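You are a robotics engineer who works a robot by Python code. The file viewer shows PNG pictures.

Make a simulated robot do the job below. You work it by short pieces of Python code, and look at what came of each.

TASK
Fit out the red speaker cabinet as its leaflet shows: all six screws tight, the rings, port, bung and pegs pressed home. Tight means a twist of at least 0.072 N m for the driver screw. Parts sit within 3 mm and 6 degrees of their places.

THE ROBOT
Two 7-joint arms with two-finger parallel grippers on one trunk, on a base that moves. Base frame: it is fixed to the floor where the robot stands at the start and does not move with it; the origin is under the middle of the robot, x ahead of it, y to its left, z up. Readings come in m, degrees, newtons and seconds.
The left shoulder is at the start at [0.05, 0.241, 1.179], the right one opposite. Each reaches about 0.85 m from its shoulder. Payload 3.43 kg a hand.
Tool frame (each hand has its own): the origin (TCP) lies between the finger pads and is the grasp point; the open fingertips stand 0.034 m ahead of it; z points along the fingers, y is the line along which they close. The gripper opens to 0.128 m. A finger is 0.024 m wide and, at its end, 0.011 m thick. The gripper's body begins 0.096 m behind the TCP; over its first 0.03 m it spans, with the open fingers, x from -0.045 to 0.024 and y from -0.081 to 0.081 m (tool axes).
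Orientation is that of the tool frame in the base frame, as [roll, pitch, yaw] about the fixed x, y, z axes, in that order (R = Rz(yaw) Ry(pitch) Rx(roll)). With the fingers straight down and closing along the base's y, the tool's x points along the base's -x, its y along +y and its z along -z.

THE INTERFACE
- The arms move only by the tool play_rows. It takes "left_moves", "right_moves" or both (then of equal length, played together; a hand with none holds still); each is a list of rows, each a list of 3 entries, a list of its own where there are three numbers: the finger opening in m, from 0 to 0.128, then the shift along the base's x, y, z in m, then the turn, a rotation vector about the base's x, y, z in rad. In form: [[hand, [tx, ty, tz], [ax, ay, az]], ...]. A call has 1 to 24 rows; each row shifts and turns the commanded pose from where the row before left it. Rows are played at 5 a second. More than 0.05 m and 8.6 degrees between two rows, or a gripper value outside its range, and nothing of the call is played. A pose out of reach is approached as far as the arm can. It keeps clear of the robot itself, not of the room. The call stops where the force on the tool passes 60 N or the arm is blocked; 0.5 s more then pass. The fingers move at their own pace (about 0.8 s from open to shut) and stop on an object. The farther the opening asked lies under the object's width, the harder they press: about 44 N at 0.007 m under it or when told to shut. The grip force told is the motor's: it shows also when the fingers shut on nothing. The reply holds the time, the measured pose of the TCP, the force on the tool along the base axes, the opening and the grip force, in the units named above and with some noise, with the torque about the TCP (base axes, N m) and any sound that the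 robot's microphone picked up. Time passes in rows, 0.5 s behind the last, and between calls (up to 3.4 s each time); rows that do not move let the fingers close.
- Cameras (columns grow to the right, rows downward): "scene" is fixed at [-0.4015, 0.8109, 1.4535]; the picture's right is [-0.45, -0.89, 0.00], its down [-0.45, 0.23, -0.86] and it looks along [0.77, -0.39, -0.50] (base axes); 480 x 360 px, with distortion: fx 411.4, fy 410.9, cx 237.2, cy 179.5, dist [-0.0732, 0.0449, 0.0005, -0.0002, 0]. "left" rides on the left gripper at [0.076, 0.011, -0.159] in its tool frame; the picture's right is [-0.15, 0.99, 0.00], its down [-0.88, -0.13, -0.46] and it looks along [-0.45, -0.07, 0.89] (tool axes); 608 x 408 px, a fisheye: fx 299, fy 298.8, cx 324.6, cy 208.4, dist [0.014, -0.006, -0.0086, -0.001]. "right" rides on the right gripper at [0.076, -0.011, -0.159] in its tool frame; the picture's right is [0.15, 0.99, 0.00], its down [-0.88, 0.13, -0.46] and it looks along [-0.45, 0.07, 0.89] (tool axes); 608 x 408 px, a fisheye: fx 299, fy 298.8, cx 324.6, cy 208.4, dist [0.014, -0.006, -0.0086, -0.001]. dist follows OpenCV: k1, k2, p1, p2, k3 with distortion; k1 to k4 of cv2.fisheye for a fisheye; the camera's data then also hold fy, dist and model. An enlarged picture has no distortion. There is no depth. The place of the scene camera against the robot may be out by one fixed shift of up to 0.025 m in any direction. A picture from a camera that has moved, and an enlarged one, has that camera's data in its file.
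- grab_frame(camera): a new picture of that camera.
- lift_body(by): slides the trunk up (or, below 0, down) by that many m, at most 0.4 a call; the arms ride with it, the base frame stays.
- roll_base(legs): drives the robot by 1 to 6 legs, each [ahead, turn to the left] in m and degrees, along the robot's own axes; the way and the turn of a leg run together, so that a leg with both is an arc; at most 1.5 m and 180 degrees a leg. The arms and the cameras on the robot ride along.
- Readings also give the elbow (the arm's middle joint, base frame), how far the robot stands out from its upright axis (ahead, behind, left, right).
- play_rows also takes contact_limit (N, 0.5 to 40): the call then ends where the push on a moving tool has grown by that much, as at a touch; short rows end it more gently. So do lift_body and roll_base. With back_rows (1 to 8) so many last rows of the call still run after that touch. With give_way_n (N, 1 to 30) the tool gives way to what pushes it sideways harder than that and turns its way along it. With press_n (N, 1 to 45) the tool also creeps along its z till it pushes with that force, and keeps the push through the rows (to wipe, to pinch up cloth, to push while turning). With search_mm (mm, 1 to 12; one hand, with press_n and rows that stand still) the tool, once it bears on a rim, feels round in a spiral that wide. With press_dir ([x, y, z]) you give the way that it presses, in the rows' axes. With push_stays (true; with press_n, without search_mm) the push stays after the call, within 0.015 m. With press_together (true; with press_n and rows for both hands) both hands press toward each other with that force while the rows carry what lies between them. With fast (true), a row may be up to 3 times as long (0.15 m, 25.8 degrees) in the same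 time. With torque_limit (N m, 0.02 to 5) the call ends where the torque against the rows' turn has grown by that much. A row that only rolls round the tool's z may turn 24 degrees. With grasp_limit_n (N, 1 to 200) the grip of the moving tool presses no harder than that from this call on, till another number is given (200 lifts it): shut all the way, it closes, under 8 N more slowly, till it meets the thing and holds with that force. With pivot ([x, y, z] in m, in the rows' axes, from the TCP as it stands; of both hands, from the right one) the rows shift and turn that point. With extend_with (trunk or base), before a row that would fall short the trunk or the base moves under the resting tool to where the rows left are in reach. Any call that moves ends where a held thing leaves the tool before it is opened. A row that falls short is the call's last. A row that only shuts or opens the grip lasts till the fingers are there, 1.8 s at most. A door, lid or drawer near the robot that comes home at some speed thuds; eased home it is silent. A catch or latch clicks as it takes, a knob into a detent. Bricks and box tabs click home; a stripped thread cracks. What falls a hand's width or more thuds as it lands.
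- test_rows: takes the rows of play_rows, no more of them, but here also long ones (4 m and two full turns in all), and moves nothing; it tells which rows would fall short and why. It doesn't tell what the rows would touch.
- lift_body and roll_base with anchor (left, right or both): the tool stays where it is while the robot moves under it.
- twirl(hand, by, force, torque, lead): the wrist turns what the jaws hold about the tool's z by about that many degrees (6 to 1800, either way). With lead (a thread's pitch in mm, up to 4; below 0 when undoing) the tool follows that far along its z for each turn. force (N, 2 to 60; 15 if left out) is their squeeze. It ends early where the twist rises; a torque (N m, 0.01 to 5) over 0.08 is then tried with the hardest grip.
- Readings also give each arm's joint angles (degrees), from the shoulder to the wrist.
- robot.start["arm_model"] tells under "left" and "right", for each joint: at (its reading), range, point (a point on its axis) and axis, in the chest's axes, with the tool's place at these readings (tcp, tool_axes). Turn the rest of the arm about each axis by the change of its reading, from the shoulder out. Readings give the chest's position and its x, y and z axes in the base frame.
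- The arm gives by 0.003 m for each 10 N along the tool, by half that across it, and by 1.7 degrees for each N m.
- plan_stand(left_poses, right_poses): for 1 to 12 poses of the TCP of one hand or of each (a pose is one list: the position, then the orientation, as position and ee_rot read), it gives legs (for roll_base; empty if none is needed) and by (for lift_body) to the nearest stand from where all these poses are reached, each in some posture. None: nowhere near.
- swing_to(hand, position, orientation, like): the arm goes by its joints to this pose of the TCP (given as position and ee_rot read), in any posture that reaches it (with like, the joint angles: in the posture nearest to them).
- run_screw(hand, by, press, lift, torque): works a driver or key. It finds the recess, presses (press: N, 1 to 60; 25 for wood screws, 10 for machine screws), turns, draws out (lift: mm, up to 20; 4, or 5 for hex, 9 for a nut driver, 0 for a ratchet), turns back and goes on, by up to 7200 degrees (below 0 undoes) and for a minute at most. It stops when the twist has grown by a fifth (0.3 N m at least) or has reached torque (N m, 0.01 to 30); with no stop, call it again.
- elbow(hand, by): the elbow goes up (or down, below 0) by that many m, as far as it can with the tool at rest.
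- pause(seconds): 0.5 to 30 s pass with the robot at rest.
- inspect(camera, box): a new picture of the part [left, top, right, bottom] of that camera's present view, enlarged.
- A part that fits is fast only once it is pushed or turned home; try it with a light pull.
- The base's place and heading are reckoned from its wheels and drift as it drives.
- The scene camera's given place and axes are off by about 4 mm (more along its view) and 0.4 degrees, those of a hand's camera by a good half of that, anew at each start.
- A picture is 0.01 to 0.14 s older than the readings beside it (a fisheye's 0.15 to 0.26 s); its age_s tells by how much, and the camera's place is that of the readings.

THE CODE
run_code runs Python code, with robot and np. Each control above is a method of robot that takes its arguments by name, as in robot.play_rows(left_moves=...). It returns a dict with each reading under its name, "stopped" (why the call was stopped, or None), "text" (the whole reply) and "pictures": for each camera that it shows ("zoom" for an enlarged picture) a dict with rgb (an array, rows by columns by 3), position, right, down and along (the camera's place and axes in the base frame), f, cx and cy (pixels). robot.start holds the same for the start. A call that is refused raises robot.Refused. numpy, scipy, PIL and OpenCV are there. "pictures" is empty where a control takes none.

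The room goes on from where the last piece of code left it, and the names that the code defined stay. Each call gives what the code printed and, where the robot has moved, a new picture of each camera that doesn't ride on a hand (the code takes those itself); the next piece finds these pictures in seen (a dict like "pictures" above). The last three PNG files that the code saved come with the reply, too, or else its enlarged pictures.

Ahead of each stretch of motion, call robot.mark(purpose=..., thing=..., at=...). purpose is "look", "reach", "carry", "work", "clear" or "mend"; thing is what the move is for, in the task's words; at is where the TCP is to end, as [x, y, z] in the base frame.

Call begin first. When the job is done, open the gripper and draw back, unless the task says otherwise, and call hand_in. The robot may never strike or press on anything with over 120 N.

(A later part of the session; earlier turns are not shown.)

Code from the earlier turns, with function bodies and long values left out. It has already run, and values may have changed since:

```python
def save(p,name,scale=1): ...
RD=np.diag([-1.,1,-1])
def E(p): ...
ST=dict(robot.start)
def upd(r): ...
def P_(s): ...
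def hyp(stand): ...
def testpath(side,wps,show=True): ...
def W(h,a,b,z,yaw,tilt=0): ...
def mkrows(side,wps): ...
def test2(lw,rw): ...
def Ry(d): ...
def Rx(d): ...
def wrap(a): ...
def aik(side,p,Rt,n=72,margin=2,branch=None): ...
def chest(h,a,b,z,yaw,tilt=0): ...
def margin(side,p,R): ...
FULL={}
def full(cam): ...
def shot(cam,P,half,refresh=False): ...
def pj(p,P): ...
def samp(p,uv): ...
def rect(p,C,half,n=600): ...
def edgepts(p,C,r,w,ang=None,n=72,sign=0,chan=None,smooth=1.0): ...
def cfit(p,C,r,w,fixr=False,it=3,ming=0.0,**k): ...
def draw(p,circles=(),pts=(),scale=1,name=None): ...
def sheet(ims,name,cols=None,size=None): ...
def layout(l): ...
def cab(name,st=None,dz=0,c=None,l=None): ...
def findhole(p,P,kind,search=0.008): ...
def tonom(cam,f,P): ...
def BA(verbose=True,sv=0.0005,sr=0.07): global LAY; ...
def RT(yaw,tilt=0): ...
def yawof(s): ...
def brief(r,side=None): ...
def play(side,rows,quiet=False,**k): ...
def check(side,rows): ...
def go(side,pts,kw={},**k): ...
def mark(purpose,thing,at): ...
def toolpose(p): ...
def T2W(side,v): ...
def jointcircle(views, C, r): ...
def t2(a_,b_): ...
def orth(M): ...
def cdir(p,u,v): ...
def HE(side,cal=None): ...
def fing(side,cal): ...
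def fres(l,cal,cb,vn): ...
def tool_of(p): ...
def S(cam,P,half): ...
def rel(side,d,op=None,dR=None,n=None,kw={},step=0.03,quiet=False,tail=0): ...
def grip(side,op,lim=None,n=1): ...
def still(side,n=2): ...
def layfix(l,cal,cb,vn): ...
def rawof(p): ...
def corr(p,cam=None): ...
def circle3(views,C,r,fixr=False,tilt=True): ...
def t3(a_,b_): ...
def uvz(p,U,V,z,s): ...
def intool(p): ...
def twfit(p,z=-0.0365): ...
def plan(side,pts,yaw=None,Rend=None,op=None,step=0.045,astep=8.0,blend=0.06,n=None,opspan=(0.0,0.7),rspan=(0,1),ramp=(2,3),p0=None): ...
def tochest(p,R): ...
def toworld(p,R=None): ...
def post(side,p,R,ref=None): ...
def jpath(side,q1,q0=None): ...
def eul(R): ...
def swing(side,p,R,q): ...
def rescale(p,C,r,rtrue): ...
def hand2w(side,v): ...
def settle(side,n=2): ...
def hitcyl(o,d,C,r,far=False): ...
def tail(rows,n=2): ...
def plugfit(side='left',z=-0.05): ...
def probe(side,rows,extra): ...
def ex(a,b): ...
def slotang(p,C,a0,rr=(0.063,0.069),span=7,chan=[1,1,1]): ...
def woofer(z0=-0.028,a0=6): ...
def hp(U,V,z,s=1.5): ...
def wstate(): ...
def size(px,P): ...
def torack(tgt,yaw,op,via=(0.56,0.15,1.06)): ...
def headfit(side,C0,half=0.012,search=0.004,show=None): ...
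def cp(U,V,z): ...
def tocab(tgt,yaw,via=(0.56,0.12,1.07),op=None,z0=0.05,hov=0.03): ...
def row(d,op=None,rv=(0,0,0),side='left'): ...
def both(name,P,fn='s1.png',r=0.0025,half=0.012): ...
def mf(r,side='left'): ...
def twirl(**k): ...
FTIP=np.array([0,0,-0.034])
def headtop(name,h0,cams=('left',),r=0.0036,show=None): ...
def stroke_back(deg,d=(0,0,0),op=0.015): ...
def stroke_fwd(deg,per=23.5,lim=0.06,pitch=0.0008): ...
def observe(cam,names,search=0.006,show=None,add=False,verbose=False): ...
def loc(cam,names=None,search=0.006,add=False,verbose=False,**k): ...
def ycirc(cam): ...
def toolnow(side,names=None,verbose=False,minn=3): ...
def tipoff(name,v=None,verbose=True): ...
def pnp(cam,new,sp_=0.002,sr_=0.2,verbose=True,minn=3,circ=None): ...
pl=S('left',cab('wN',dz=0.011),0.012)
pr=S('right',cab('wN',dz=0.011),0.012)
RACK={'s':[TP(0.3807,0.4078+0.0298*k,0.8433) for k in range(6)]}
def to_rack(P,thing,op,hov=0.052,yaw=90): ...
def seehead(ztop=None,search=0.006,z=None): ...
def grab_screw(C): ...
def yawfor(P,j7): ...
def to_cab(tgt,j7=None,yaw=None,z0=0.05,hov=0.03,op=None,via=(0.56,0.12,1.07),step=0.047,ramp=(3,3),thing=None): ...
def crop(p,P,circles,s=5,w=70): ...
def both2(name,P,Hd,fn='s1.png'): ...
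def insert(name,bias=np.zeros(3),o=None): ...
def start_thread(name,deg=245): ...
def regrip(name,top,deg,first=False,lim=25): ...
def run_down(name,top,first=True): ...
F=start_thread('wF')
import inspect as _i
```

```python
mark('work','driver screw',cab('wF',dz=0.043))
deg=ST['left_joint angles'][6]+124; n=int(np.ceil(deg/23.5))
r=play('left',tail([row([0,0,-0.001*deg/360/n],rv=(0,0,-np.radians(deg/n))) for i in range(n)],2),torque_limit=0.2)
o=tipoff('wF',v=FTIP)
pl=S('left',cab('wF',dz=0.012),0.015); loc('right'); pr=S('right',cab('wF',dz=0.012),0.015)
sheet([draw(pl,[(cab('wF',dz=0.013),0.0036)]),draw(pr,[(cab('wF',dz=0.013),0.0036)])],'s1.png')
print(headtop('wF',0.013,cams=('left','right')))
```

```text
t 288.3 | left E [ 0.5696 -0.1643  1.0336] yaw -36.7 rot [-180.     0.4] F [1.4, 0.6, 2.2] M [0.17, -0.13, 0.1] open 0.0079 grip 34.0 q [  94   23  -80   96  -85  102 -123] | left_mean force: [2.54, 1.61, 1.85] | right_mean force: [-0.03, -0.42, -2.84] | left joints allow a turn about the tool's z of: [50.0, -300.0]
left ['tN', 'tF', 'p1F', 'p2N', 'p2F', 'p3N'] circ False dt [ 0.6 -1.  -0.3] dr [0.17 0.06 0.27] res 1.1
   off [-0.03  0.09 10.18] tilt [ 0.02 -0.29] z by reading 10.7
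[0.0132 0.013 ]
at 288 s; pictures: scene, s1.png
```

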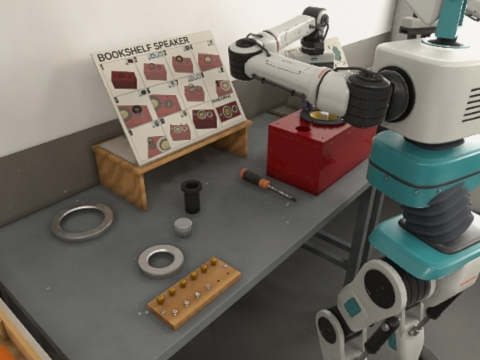

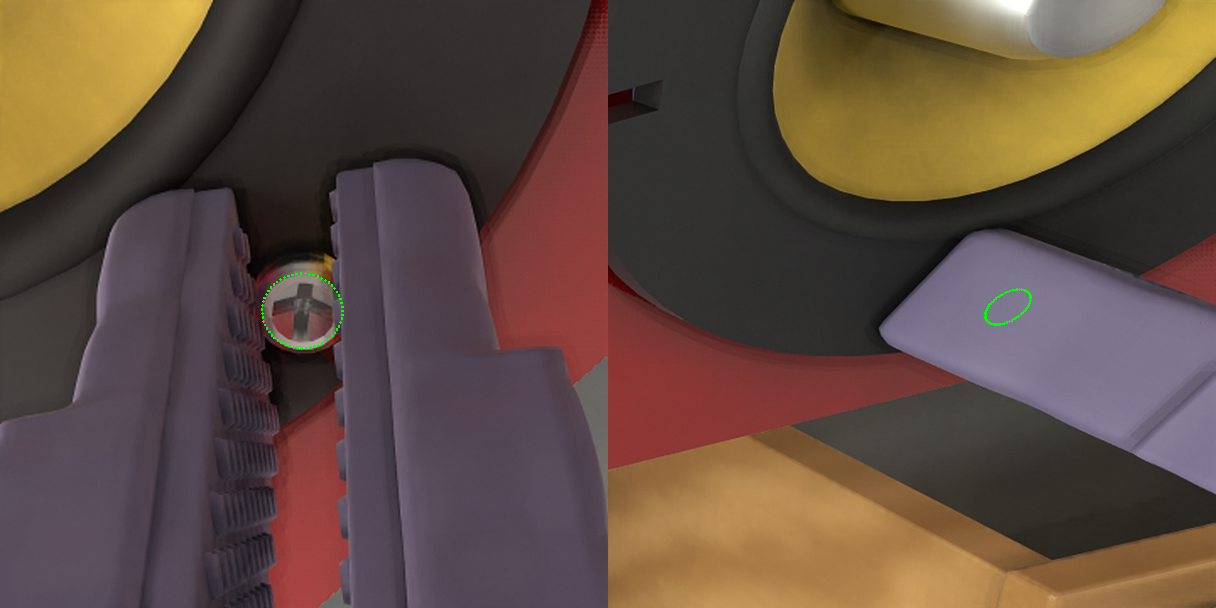

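```python
def run_down(name,top,first=True,seat=0.0113,tl=0.16):
    while True:
        deg=min(245,(top-seat-0.0004)*360/0.001)
        if deg<70: return top
        top=regrip(name,top,min(deg,121-ST['left_joint angles'][6]),first); first=False
        q0=ST['left_joint angles'][6]
        deg=min(q0+126,max(40,(top-seat-0.0003)*360/0.001)); n=int(np.ceil(deg/23.5))
        r=play('left',tail([row([0,0,-0.001*deg/360/n],rv=(0,0,-np.radians(deg/n))) for i in range(n)],2),torque_limit=tl,quiet=True)
        if r['stopped']: deg=q0-ST['left_joint angles'][6]
        top-=deg/360*0.001; print('turned %.0f'%deg,'F',ST['left_ft_force'],r['stopped'] or '')
        if r['stopped']: return top
top=run_down('wF',0.0131,first=False); print(top)
o=tipoff('wF',v=FTIP); print(headtop('wF',top,show='s2.png'))
```

```text
off [-1.6 -0.2 10.4] head 13.2 est 13.1 grip 0.0077 turned 246 F [0.0, 1.2, 7.0] 
  off [1.8 0.2 9.8] head 12.7 est 12.5 grip 0.0078 turned 234 F [0.2, 0.0, 1.1] stopped in row 12 (left hand): the torque grew by the amount asked; the commanded pose is now the measured one
0.01195176050929999
left ['tN', 'tF', 'p1F', 'p2N', 'p2F', 'p3N', 'p3F'] circ False dt [1.  1.2 0.4] dr [ 0.14  0.01 -0.17] res 1.4
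   off [-1.09  0.69  9.15] tilt [ 0.02 -0.28] z by reading 8.8
[0.0121]
at 305 s; pictures: scene, s2.png
```

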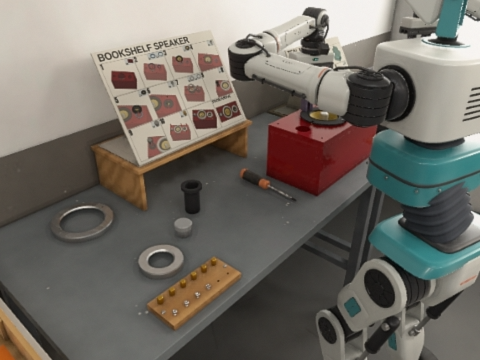

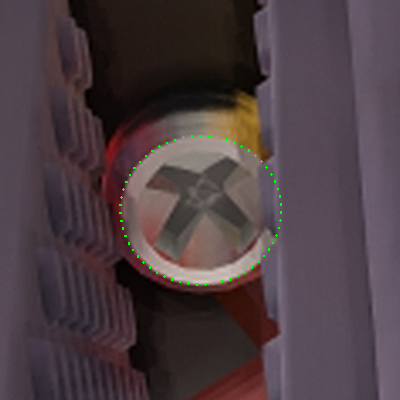

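```python
top=regrip('wF',0.0120,200)
r=twirl(by=720,force=25,lead=0.8,torque=0.11)
print(r['text'][-600:])
o=tipoff('wF',v=FTIP); print(headtop('wF',0.0113,show='s2.png'))
```

```text
off [-0.5  0.3  9.4] head 12.2 est 12.0 grip 0.0076 t 355.5 | left E [ 0.569  -0.1633  1.0321] yaw 77.2 rot [179.5  -0.2] F [-0.1, 0.9, -0.5] M [0.0, -0.02, -0.03] open 0.0148 grip 0.0 q [ 93  23 -78  95 -85 102 -10] | left_mean force: [-0.09, 0.0, -0.07] | right_mean force: [-0.05, -0.02, -2.79] | fingers rolled: 450.0 | strokes: 7 | stopped: the twist at the wrist rose to the torque asked for | STOPPED: the twist at the wrist rose to the torque asked for
0.7, -0.8, -2.2]
right_mean force: [-0.05, -0.02, -2.79]
right_moment: [0.0, -0.01, 0.01]
right_opening: 0.0377
right_grip_force: 42.5
right_joint angles: [115.2, 63.8, -88.4, 107.8, -71.5, 109.4, -125.8]
right_elbow: [0.3461, -0.5287, 1.2497]
trunk travel left (down, up): [-0.352, 0.049]
robot x, y, heading: [0.1462, -0.0227, 1.1]
stands out: [0.515, 0.28, 0.408, 0.574]
chest position: [0.1437, -0.0211, 1.1814]
chest axes: [[0.9998, 0.0212, -0.0002], [-0.0212, 0.9998, 0.0001], [0.0002, -0.0001, 1.0]]
fingers rolled: 450.0
strokes: 7
stopped: the twist at the wrist rose to the torque asked for
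left ['p1N', 'p2N', 'p2F'] circ True dt [-2.6 -0.3  0.4] dr [ 0.33 -0.49 -0.01] res 2.3
   off [-0.41 -0.15  9.92] tilt [ 0.11 -0.14] z by reading 9.2
[0.0118]
at 356 s; pictures: scene, s2.png
```

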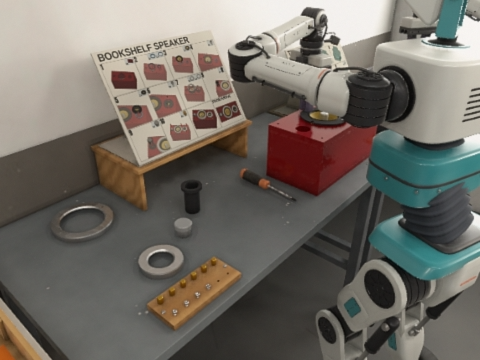

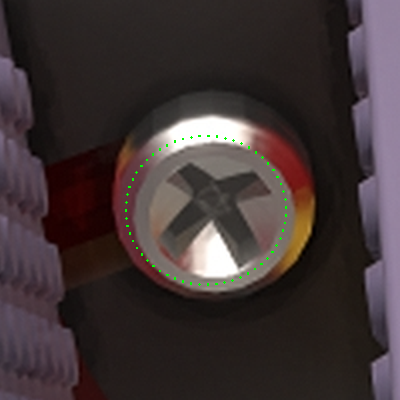

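```python
to_rack(RACK['s'][2],'driver screw',0.018)
print(headtop('wF',0.0113,cams=('right',)),headtop('wN',0.0113,cams=('right',)))
loc('right')
ims=[]
for nm in ('wN','wF'):
    pr=S('right',cab(nm,dz=0.009),0.012); ims.append(draw(pr,[(cab(nm,dz=0.0113),0.0036),(cab(nm,dz=0.0073),0.00425)]))
sheet(ims,'s1.png')
C,sc,q=seehead(0.8433); print(C,sc)
save(draw(q,[(C,0.0036)]),'s2.png')
```

```text
t 359.8 | left E [0.3774 0.4711 0.8949] yaw 89.8 rot [179.9  -0.2] F [-0.3, 0.3, 0.7] M [-0.01, 0.03, 0.02] open 0.0174 grip 0.0 q [  91  146 -100  115  -94   82 -101] | left_mean force: [0.31, 0.23, -0.18] | right_mean force: [-0.03, -0.04, -2.99] | left joints allow a turn about the tool's z of: [70.0, -270.0]
[0.0115] [0.0114]
[-0.0044 -0.0014 -0.0523] 0.9410138248847925
Traceback (most recent call last):
  File "code110", line 10, in <module>
    save(draw(q,[(C,0.0036)]),'s2.png')
    ~~~~^^^^^^^^^^^^^^^^^^^^^^^^^^^^^^^
  File "code1", line 7, in save
    im=Image.fromarray(np.asarray(p['rgb']).astype(np.uint8))
                                  ~^^^^^^^
TypeError: 'Image' object is not subscriptable
at 360 s; pictures: scene, s1.png
```

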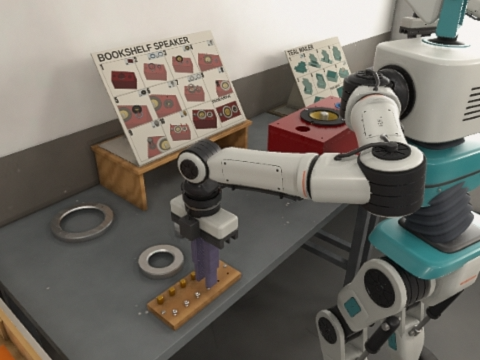

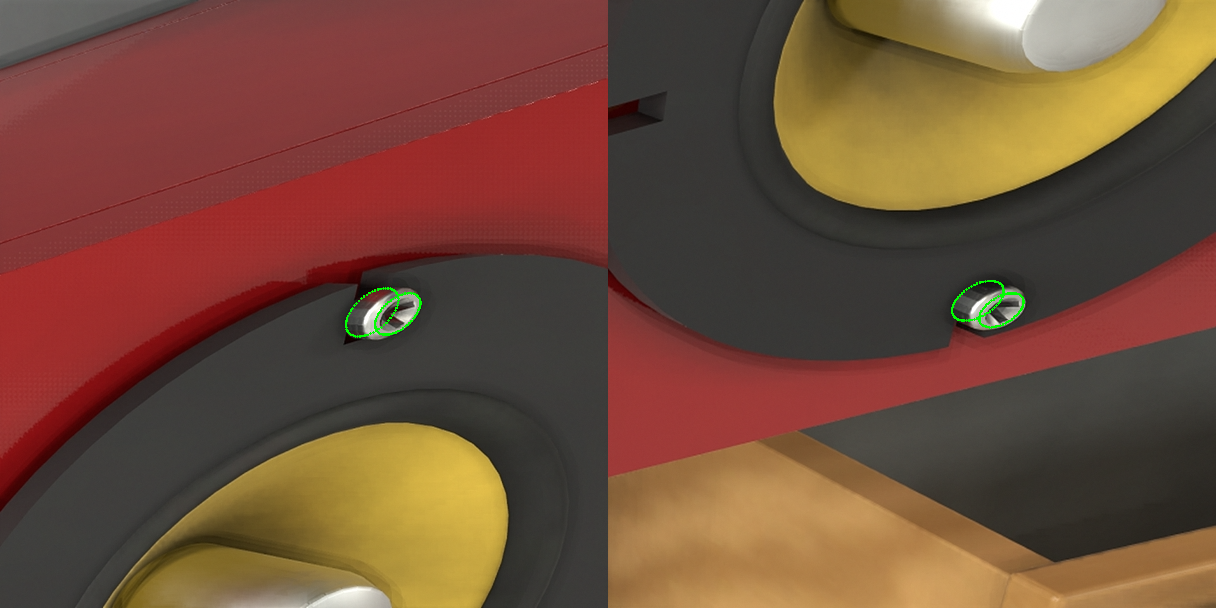

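```python
draw(q,[(C,0.0036)],name='s2.png')
```

```text
at 360 s; pictures: s2.png
```

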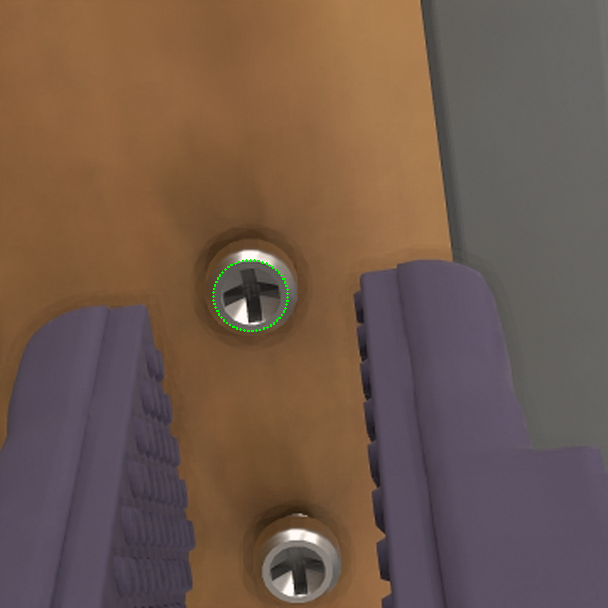

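```python
d=hand2w('left',[C[0],C[1],0]); d[2]=C[2]+0.0295; rel('left',d,n=3,tail=2)
C,sc,q=seehead(0.8433,0.004); print(C,sc); a=draw(q,[(C,0.0036)])
assert sc>0.5 and np.hypot(*C[:2])<0.003
C1=grab_screw(C); print(C1)
C2,sc,q=seehead(0.8433,0.003)
sheet([a,draw(q,[(C2,0.0036)])],'s1.png')
```

```text
t 361.0 | left E [0.3809 0.4627 0.8722] yaw 89.8 rot [179.9  -0.1] F [-0.9, -0.4, 0.6] M [-0.02, 0.02, 0.0] open 0.0174 grip 0.0 q [  88  145 -104  115  -95   76  -99] | left_mean force: [0.37, -0.21, -0.7] | right_mean force: [0.2, 0.21, -2.66] | left joints allow a turn about the tool's z of: [70.0, -270.0]
[ 0.0021  0.0012 -0.0291] 0.6100710135571334
opening 0.0082 32.1
[ 0.0023  0.003  -0.028 ]
at 362 s; pictures: scene, s1.png
```

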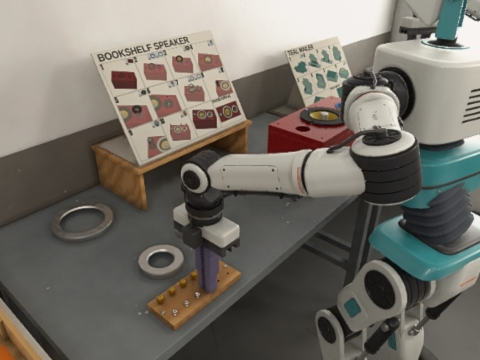

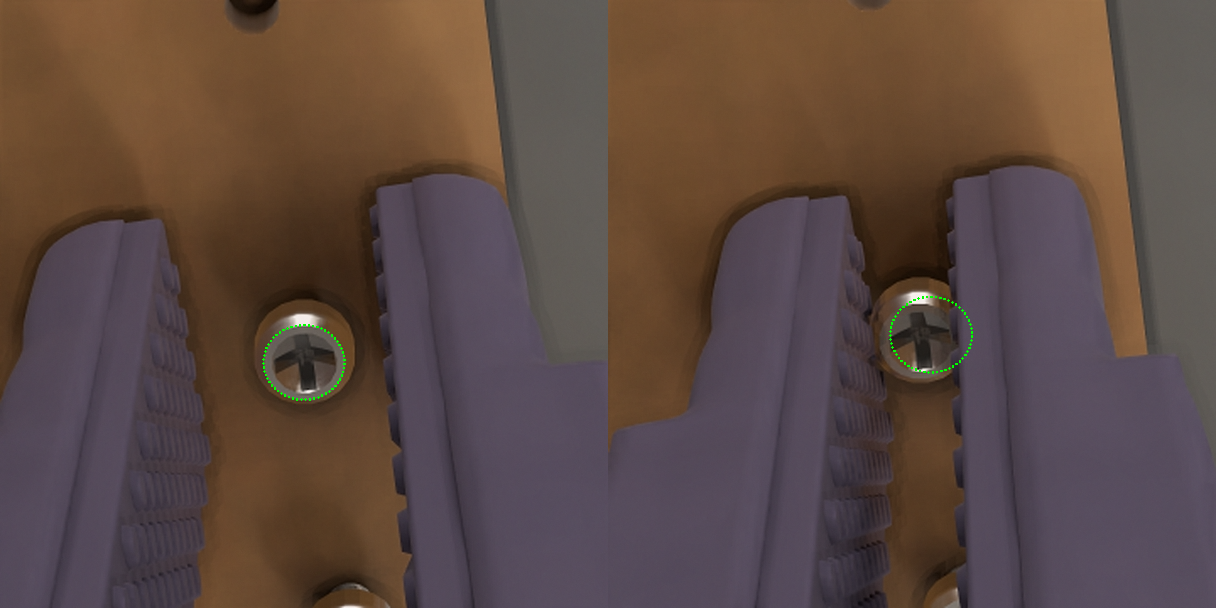

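```python
name='wL'
mark('carry','driver screw',cab(name,dz=0.056))
r=play('left',[row([0,0,0.003]),row([0,0,0.005]),row([0,0,0.007])],contact_limit=8)
assert not r['stopped']
to_cab(cab(name,dz=0.056),j7=120,z0=0.04)
C,sc,q=seehead(z=-0.029,search=0.003); print(C,sc)
TIP=np.array([C[0],0.0002,-0.029-0.0144])
tp,tR=toolnow('left',verbose=True)
Hd=tp+tR@RD@np.array([TIP[0],TIP[1],-0.029]); Pt=tp+tR@RD@TIP
both2(name,Pt,Hd)
tipoff(name)
```

```text
t 363.4 | left E [0.38   0.4668 0.8882] yaw 89.8 rot [179.9  -0.1] F [0.3, 0.2, 0.5] M [-0.01, 0.0, -0.02] open 0.0082 grip 31.6 q [  81  145 -101  116  -90   72  -99] | left joints allow a turn about the tool's z of: [70.0, -270.0]
t 368.4 | left E [ 0.5073 -0.0999  1.0436] yaw -163.0 rot [-179.8    0.3] F [0.3, 0.2, -0.1] M [0.0, -0.02, 0.02] open 0.0082 grip 31.5 q [101  34 -82 116 -76  98 120] | left_mean force: [-0.01, 0.12, -0.43] | right_mean force: [0.12, 0.3, -2.7] | left joints allow a turn about the tool's z of: [290.0, -50.0]
[ 0.0013 -0.0001 -0.029 ] 0.6969269145271589
left ['tN', 'tF', 'p1N', 'p1F', 'p2F', 'p3F'] circ False dt [1.  1.3 1.1] dr [0.02 0.04 0.14] res 1.5
left ['tN', 'tF', 'p1N', 'p1F', 'p2F', 'p3F'] circ False dt [1.  1.3 1.1] dr [0.02 0.04 0.14] res 1.5
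   off [ 2.45 -0.12 11.85] tilt [0.18 0.28] z by reading 11.3
at 368 s; pictures: scene, s1.png
```

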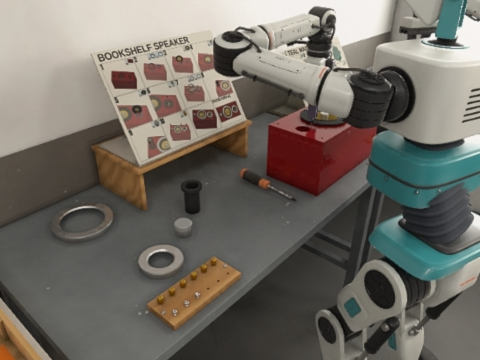

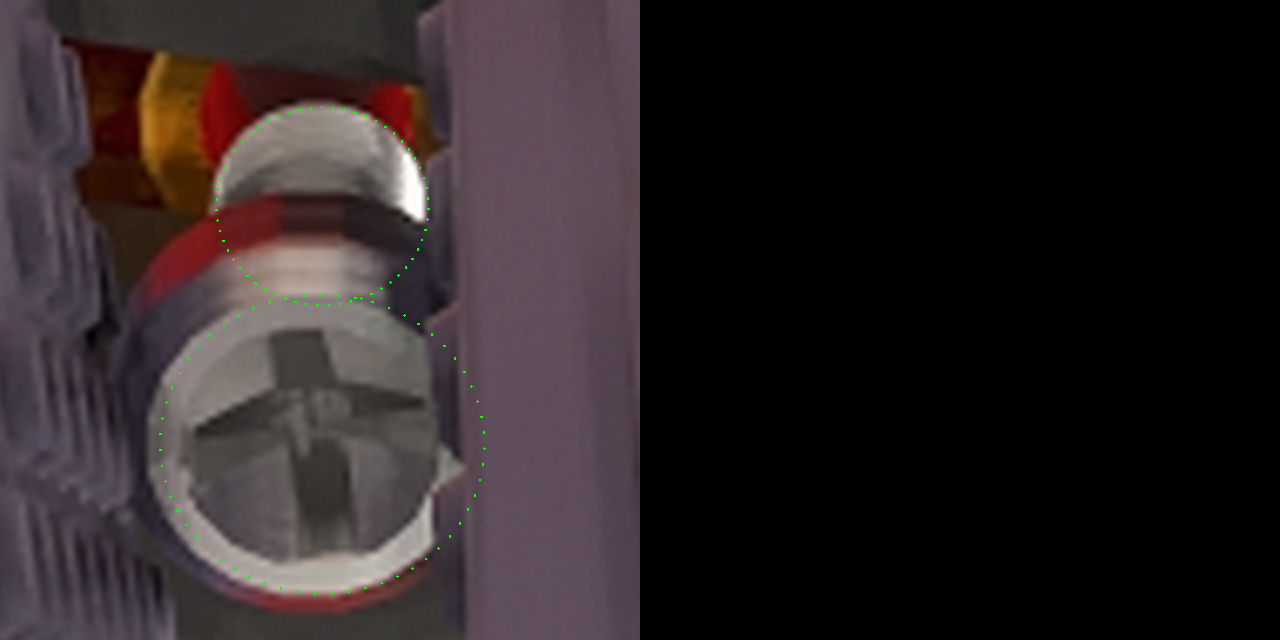

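```python
p=corr(full('right'),'right'); 
print(pj(p,Pt),pj(p,Hd))
draw(p,[(Pt,0.0025),(Hd,0.0036)],scale=2,name='s2.png')
```

```text
[798.7373 129.9589] [822.1925 133.7656]
at 368 s; pictures: s2.png
```

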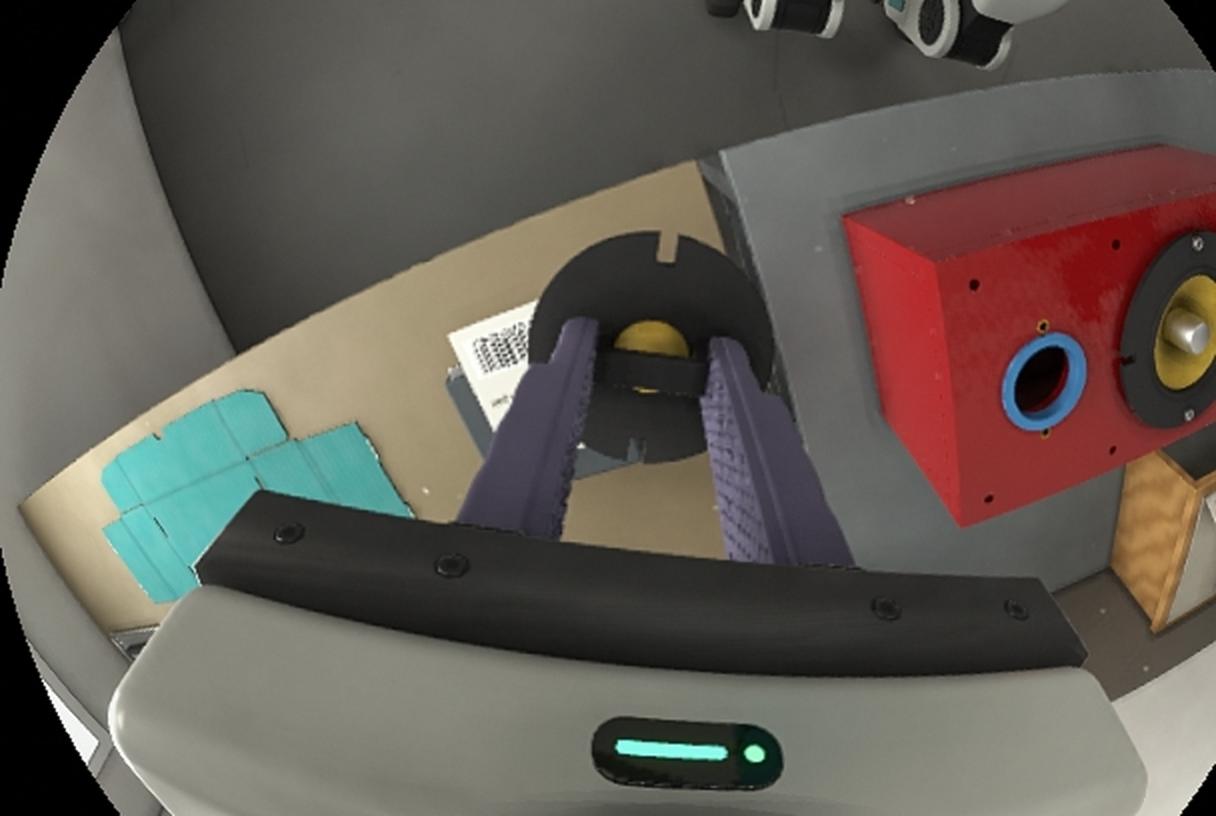

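```python
o=insert(name)
tp,tR=toolnow('left'); Hd=tp+tR@RD@np.array([TIP[0],TIP[1],-0.029])
pl=S('left',Hd,0.012); draw(pl,[(Hd,0.0036),(cab(name,dz=Hd[2]-cab(name)[2]),0.0036)],name='s1.png')
print('head',(Hd[2]-cab(name)[2])*1000)
```

```text
left ['tN', 'tF', 'p1N', 'p1F', 'p2F', 'p3F'] circ False dt [1.  1.3 1.1] dr [0.02 0.04 0.14] res 1.5
   off [ 2.45 -0.12 11.85] tilt [0.18 0.28] z by reading 11.3
left ['tN', 'tF', 'p1N', 'p1F', 'p2F', 'p3F'] circ False dt [ 0.2  0.9 -0.1] dr [ 0.08 -0.01  0.06] res 1.6
   off [ 0.15 -0.12 10.33] tilt [0.18 0.23] z by reading 10.1
t 371.6 | left E [ 0.5052 -0.0987  1.0341] yaw -163.0 rot [-179.8    0.3] F [0.3, 1.6, 0.6] M [0.02, 0.01, -0.03] open 0.0082 grip 31.6 q [100  35 -83 117 -77  98 121] | left joints allow a turn about the tool's z of: [290.0, -50.0] | stopped in row 9 (left hand): the force on the tool changed by as much as was asked; the commanded pose now lies on the row's line, as far along as the tool got | STOPPED: stopped in row 9 (left hand): the force on the tool changed by as much as was asked; the commanded pose now lies on the row's line, as far along as the tool got
left ['tN', 'tF', 'p1N', 'p1F', 'p2F', 'p3F'] circ False dt [0.4 0.5 0.5] dr [ 0.11 -0.01  0.13] res 1.8
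   off [-0.21 -0.25  0.5 ] tilt [0.2  0.27] z by reading 1.8
head 14.89537832231791
at 372 s; pictures: scene, s1.png
```

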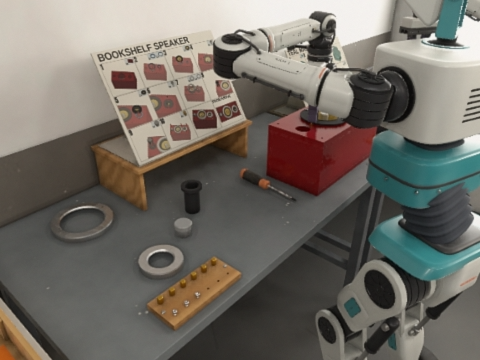

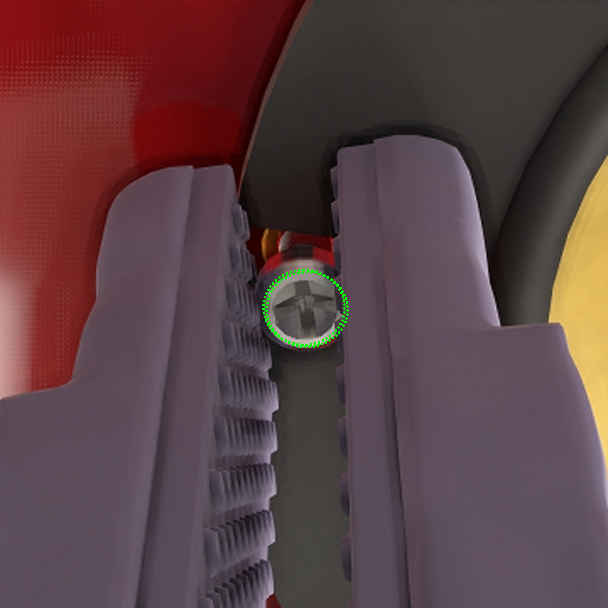

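```python
F=start_thread(name)
o=tipoff(name); print(headtop(name,0.015,show='s2.png'))
```

```text
pull [-2.82 -0.8  -2.12] dz 0.0 j7 -123.0
left ['p1N', 'p1F', 'p2N'] circ True dt [-0.9  0.1 -0.2] dr [-0.11 -0.1   0.11] res 1.8
   off [ 0.29 -0.07 -0.13] tilt [-0.19  0.26] z by reading -0.6
[0.0146]
at 376 s; pictures: scene, s2.png
```

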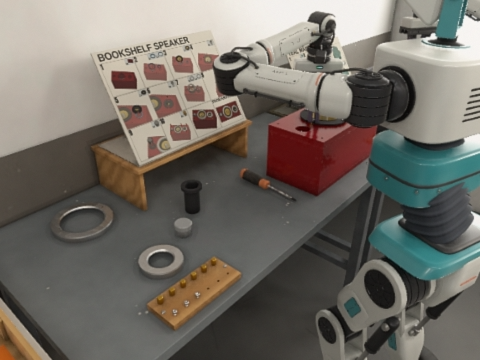

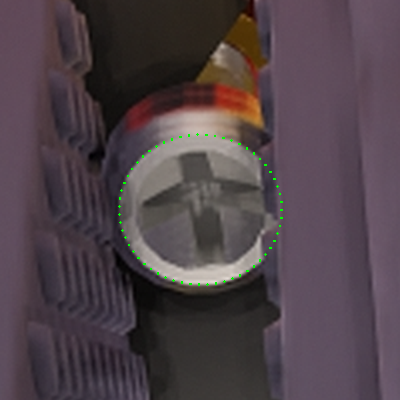

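```python
top=run_down(name,0.0148,tl=0.2); print(top)
o=tipoff(name,v=FTIP); print(headtop(name,top,show='s2.png'))
```

```text
off [ 0.7 -0.1 11.3] head 14.9 est 14.8 grip 0.0078 turned 243 F [-0.5, 1.2, 2.1] 
  off [ 0.3  0.2 10.2] head 14.3 est 14.2 grip 0.0076 turned 244 F [-0.4, 0.8, 2.2] 
  off [ 0.6 -0.2 10.4] head 13.7 est 13.6 grip 0.0078 turned 244 F [0.7, 3.0, 2.4] 
  off [ 0.2 -0.4  8.8] head 13.2 est 13.0 grip 0.0082 turned 244 F [-0.7, 0.9, 2.9] 
  off [0.5 0.1 8.8] head 12.7 est 12.5 grip 0.0079 turned 244 F [0.4, 1.9, 5.9] 
  off [-0.3  0.   8.6] head 12.2 est 11.9 grip 0.0079 turned 75 F [0.0, 0.5, 3.5] 
  off [-1.3 -0.1  8.5] head 12.0 est 11.9 grip 0.0080 turned 70 F [-0.5, 0.5, 3.4] 
0.01178845100656992
left ['p1N', 'p1F', 'p2N'] circ True dt [-1.5 -2.2 -0.1] dr [ 0.03 -0.13  1.97] res 1.7
   off [0.01 0.06 8.51] tilt [-0.31 -0.05] z by reading 8.9
[0.0116]
at 420 s; pictures: scene, s2.png
```

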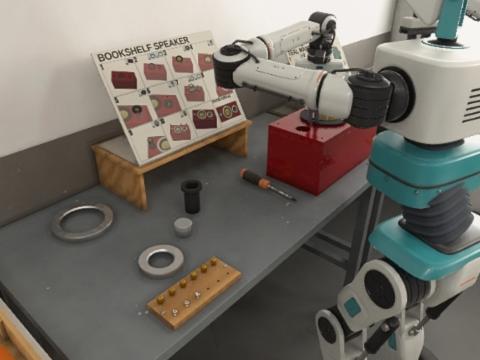

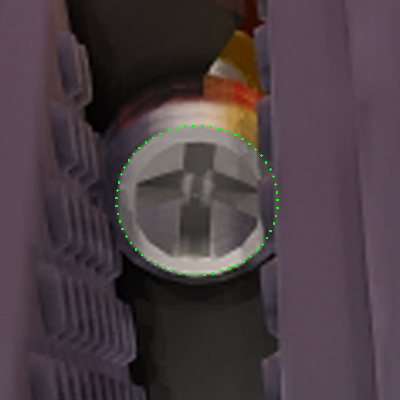

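```python
r=twirl(by=720,force=25,lead=0.8,torque=0.11)
o=tipoff(name,v=FTIP); print(headtop(name,0.0113,show='s2.png'))
```

```text
t 451.5 | left E [ 0.504  -0.1016  1.0319] yaw 97.5 rot [179.9   0. ] F [0.3, -0.3, 0.0] M [0.0, 0.03, 0.01] open 0.0156 grip 0.1 q [ 92  33 -75 117 -81 103  23] | left_mean force: [-0.17, 0.2, 0.02] | right_mean force: [-0.26, -0.04, -2.88] | fingers rolled: 205.0 | strokes: 4 | stopped: the twist at the wrist rose to the torque asked for | STOPPED: the twist at the wrist rose to the torque asked for
left ['p1N', 'p1F'] circ True dt [-0.9  1.  -0.3] dr [-0.02 -0.34 -0.05] res 1.9
   off [-0.2  -0.94  8.66] tilt [-0.07 -0.21] z by reading 9.0
[0.0114]
at 452 s; pictures: scene, s2.png
```

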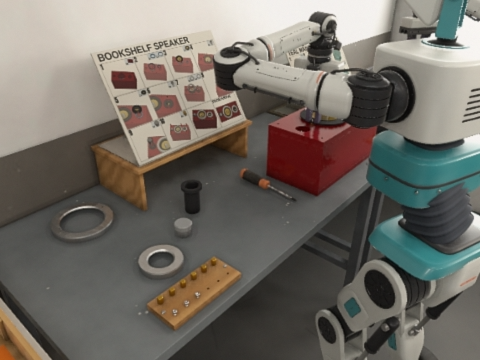

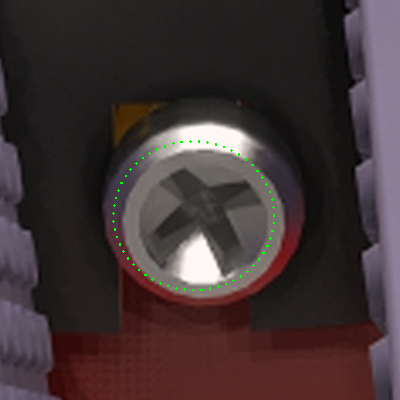

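```python
PITCH=0.0008
def regrip(name,top,deg,first=False,lim=25,floor=0.0085):
    want=lambda t:max(t-0.0034,floor+deg/360*PITCH)
    try: o=tipoff(name,v=FTIP,verbose=False); dz=want(top)-o[2]-(0.0008 if first else 0)
    except RuntimeError: dz=want(top)-(P_('left')[2]-0.034-cab(name)[2])
    dz=float(np.clip(dz,-0.002,0.0025)); n=int(np.ceil(deg/23.5))
    rows=[row([0,0,0],op=0.015)]+[row([0,0,dz/n],op=0.015,rv=(0,0,np.radians(deg/n))) for i in range(n)]
    play('left',tail(rows,2),quiet=True)
    o=tipoff(name,v=FTIP,verbose=False); h=headtop(name,top)[0]
    t=top if abs(h-top)>0.0012 else 0.5*top+0.5*h
    d=np.array([-o[0]*0.7,-o[1]*0.7,(want(t)-o[2])*0.8]); 
    print('  off',np.round(E(o)*1000,1),'head %.1f est %.1f'%(h*1000,top*1000),end=' ')
    assert np.abs(d).max()<0.003
    rows=([row(d,op=0.015)] if np.abs(d).max()>0.0005 else [])+[row([0,0,0],op=0.001)]
    play('left',rows,grasp_limit_n=lim,quiet=True); print('grip %.4f'%ST['left_opening'],end=' ')
    assert 0.0068<ST['left_opening']<0.009
    return t
def run_down(name,top,first=True,seat=0.0113,tl=0.2,floor=0.0085,margin=0.0003):
    while True:
        deg=min(245,(top-seat-margin)*360/PITCH)
        if deg<110: return top
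        top=regrip(name,top,min(deg,121-ST['left_joint angles'][6]),first,floor=floor); first=False
        q0=ST['left_joint angles'][6]
        deg=min(q0+126,max(40,(top-seat-margin)*360/PITCH)); n=int(np.ceil(deg/23.5))
        r=play('left',tail([row([0,0,-PITCH*deg/360/n],rv=(0,0,-np.radians(deg/n))) for i in range(n)],2),torque_limit=tl,quiet=True)
        if r['stopped']: deg=q0-ST['left_joint angles'][6]
        top-=deg/360*PITCH; print('turned %.0f'%deg,'F',ST['left_ft_force'],r['stopped'] or '')
        if r['stopped']: return top
to_rack(RACK['s'][3]+E2*0 if False else RACK['s'][3],'driver screw',0.018)
C,sc,q=seehead(0.8433); print(C,sc); a=draw(q,[(C,0.0036)],name='s2.png')
```

```text
t 455.6 | left E [0.3817 0.4974 0.8936] yaw 90.4 rot [179.7   0. ] F [0.3, 0.7, 0.6] M [0.01, 0.01, -0.02] open 0.0178 grip 0.1 q [  90  144 -100  109  -94   82 -104] | left_mean force: [0.19, 0.59, -0.2] | right_mean force: [-0.08, 0.18, -2.96] | left joints allow a turn about the tool's z of: [60.0, -270.0]
[-0.0015  0.0017 -0.0507] 0.9050691244239629
at 456 s; pictures: scene, s2.png
```

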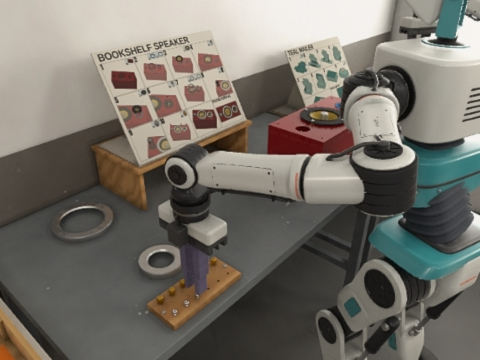

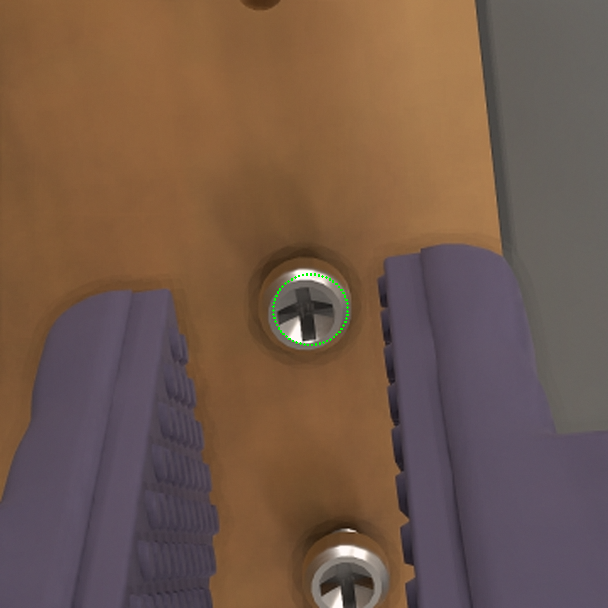

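```python
d=hand2w('left',[C[0],C[1],0]); d[2]=C[2]+0.0295; rel('left',d,n=3,tail=2)
C,sc,q=seehead(0.8433,0.004); print(C,sc); a=draw(q,[(C,0.0036)],name='s2.png')
assert sc>0.5 and np.hypot(*C[:2])<0.003
C1=grab_screw(C); print(C1)
name='wR'
mark('carry','driver screw',cab(name,dz=0.056))
r=play('left',[row([0,0,0.003]),row([0,0,0.005]),row([0,0,0.007])],contact_limit=8)
assert not r['stopped']
to_cab(cab(name,dz=0.056),j7=120,z0=0.04)
C,sc,q=seehead(z=-0.029,search=0.003); print(C,sc)
TIP=np.array([C[0],0.0,-0.029-0.0144])
tp,tR=toolnow('left',verbose=True)
Hd=tp+tR@RD@np.array([TIP[0],TIP[1],-0.029]); Pt=tp+tR@RD@TIP
both2(name,Pt,Hd)
tipoff(name)
```

```text
t 456.7 | left E [0.3798 0.4968 0.8737] yaw 90.5 rot [179.7   0. ] F [-0.3, 0.1, 0.2] M [-0.03, 0.03, -0.01] open 0.0178 grip 0.1 q [  92  144 -103  109  -96   80 -104] | left_mean force: [-0.07, -0.02, -0.12] | right_mean force: [0.06, 0.06, -2.77] | left joints allow a turn about the tool's z of: [60.0, -270.0]
[-0.0001  0.0001 -0.0302] 0.7172369270497093
opening 0.008 30.4
[ 0.0002  0.0007 -0.0305]
t 459.2 | left E [0.3805 0.497  0.8901] yaw 90.4 rot [179.7   0.1] F [-0.1, -1.3, 0.0] M [-0.02, 0.02, -0.02] open 0.0080 grip 30.2 q [  91  145 -100  109  -94   81 -104] | left joints allow a turn about the tool's z of: [60.0, -270.0]
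t 464.0 | left E [ 0.5038 -0.2254  1.0432] yaw -163.3 rot [-179.8   -0.3] F [-0.9, -0.4, 1.0] M [0.01, -0.01, -0.03] open 0.0080 grip 30.5 q [102  11 -87  93 -78  95 120] | left joints allow a turn about the tool's z of: [290.0, -50.0]
[-0.0003  0.0001 -0.029 ] 0.4971207004802225
left ['tN', 'tF', 'p1N', 'p1F', 'p2N', 'p3N', 'p3F'] circ False dt [0.2 1.4 0.3] dr [0.03 0.04 0.14] res 1.0
left ['tN', 'tF', 'p1N', 'p1F', 'p2N', 'p2F', 'p3N', 'p3F'] circ False dt [0.2 1.4 0.4] dr [0.03 0.03 0.14] res 1.1
   off [ 0.16  2.38 10.89] tilt [ 0.23 -0.12] z by reading 10.9
at 464 s; pictures: scene, s2.png, s1.png
```

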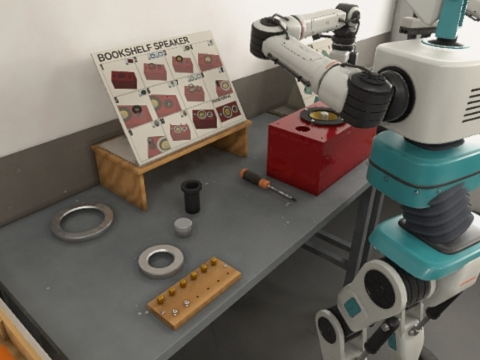

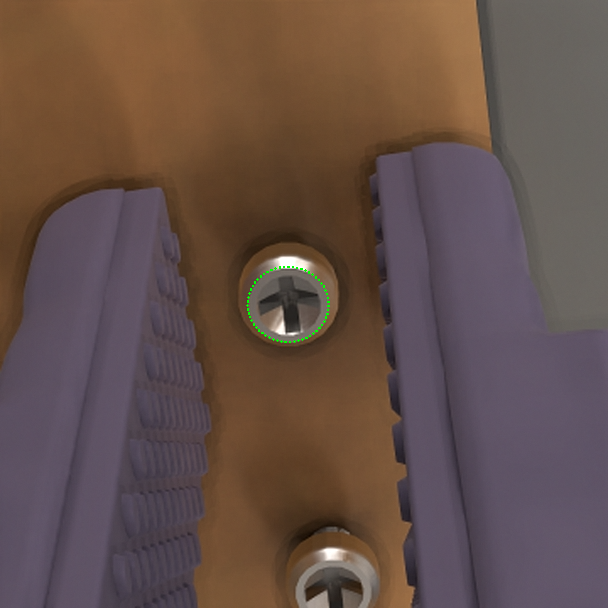

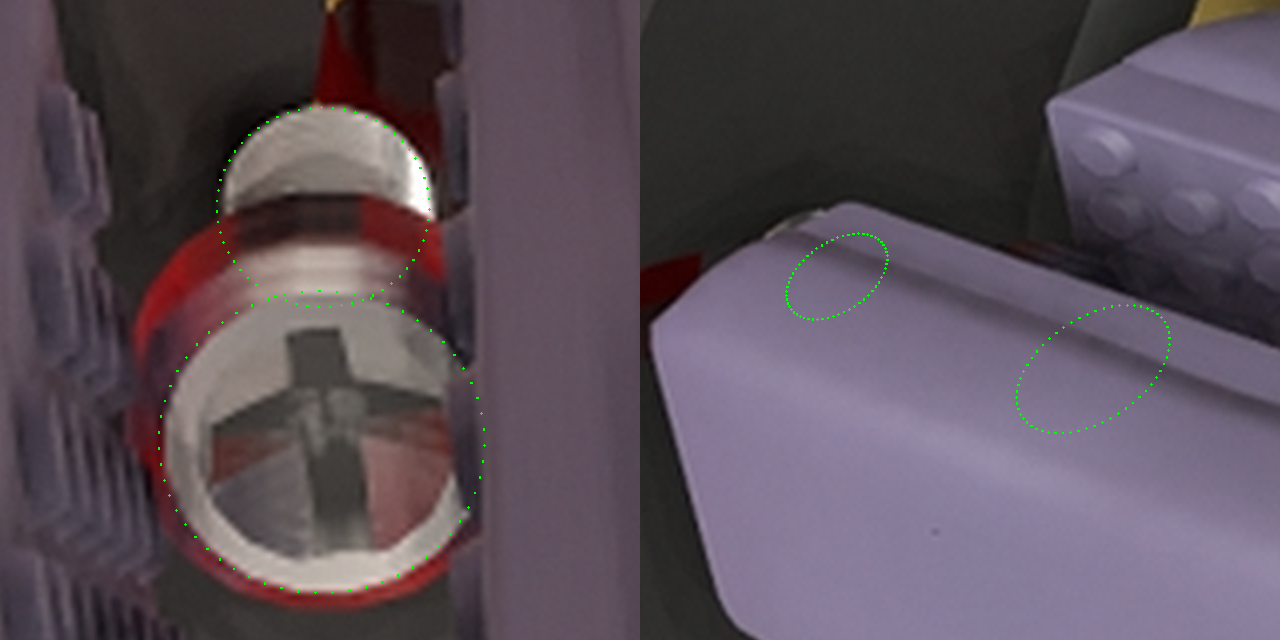

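```python
TIP=np.array([0.0003,0.0001,-0.0444])
o=insert(name)
assert np.hypot(*o[:2])<0.0012 and o[2]<0.003
F=start_thread(name)
o=tipoff(name); print(headtop(name,0.015,show='s2.png'))
```

```text
left ['tN', 'tF', 'p1N', 'p1F', 'p2N', 'p2F', 'p3N', 'p3F'] circ False dt [0.2 1.4 0.4] dr [0.03 0.03 0.14] res 1.1
   off [-0.34  2.13  9.88] tilt [ 0.23 -0.12] z by reading 9.9
left ['tN', 'tF', 'p1N', 'p1F', 'p2N', 'p3N', 'p3F'] circ False dt [ 0.7  1.2 -1.7] dr [-0.   -0.02  0.15] res 0.9
   off [0.67 0.36 8.72] tilt [ 0.24 -0.06] z by reading 9.1
t 466.5 | left E [ 0.5043 -0.2292  1.0421] yaw -163.4 rot [-179.8   -0.4] F [-0.6, 0.8, 0.5] M [0.0, -0.03, 0.01] open 0.0080 grip 30.0 q [102  11 -87  93 -78  95 120] | left joints allow a turn about the tool's z of: [290.0, -50.0] | stopped in row 3 (left hand): the force on the tool changed by as much as was asked; the commanded pose now lies on the row's line, as far along as the tool got | STOPPED: stopped in row 3 (left hand): the force on the tool changed by as much as was asked; the commanded pose now lies on the row's line, as far along as the tool got
left ['tN', 'tF', 'p1N', 'p1F', 'p3N', 'p3F'] circ False dt [ 0.8  0.8 -1.2] dr [ 0.   -0.05  0.15] res 1.1
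   off [ 0.53 -0.44  8.85] tilt [ 0.23 -0.13] z by reading 8.8
Traceback (most recent call last):
  File "code121", line 4, in <module>
    assert np.hypot(*o[:2])<0.0012 and o[2]<0.003
           ^^^^^^^^^^^^^^^^^^^^^^^^^^^^^^^^^^^^^^
AssertionError
at 467 s; pictures: scene, 1753_zoom.png, 1754_zoom.png, 1755_zoom.png
```

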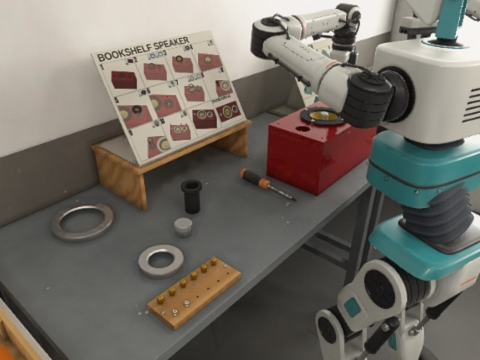

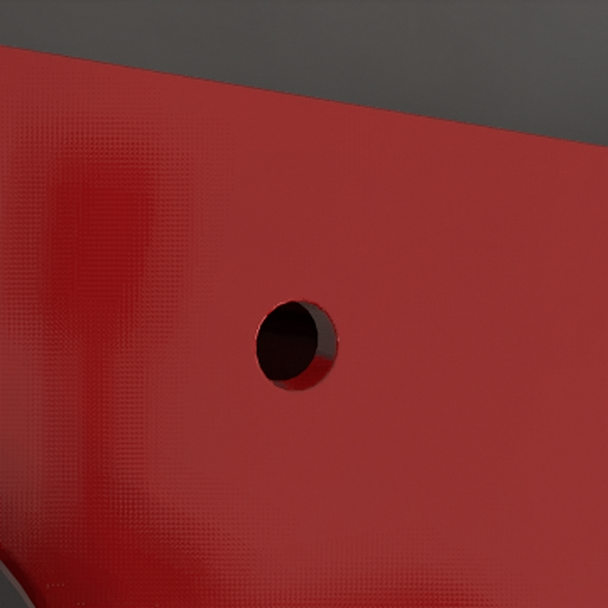

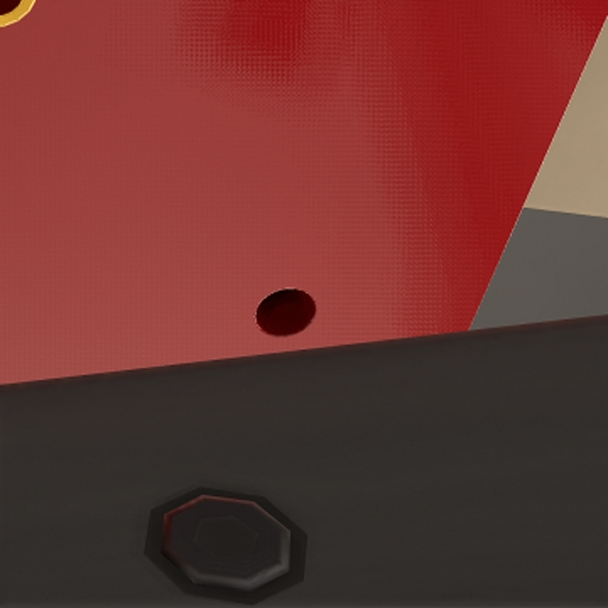

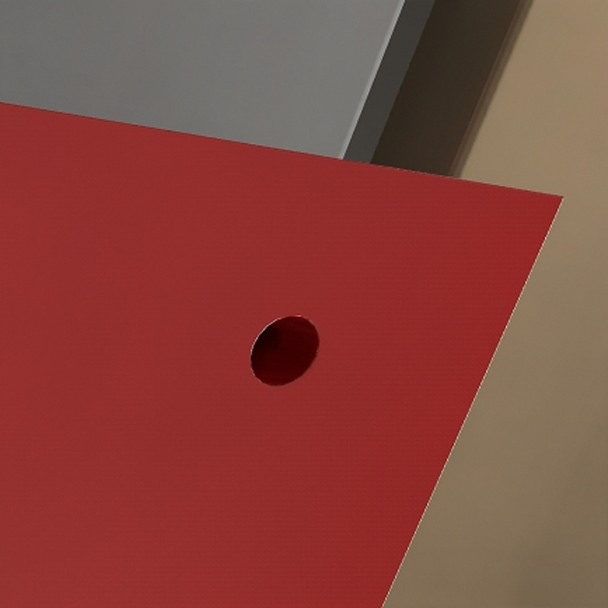

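```python
tp,tR=toolnow('left',verbose=True)
Hd=tp+tR@RD@np.array([TIP[0],TIP[1],-0.030]); Pt=tp+tR@RD@TIP
pl=S('left',Pt,0.012); loc('right'); pr=S('right',Pt,0.012)
cs=[(Pt,0.0025),(cab(name),0.0026),(cab(name,dz=0.0073),0.003)]
sheet([crop(pl,Pt,cs,3,105),crop(pr,Pt,cs,3,105)],'s1.png')
```

```text
left ['tN', 'tF', 'p1N', 'p1F', 'p3N', 'p3F'] circ False dt [ 0.8  0.8 -1.2] dr [ 0.   -0.05  0.15] res 1.1
at 467 s; pictures: s1.png
```

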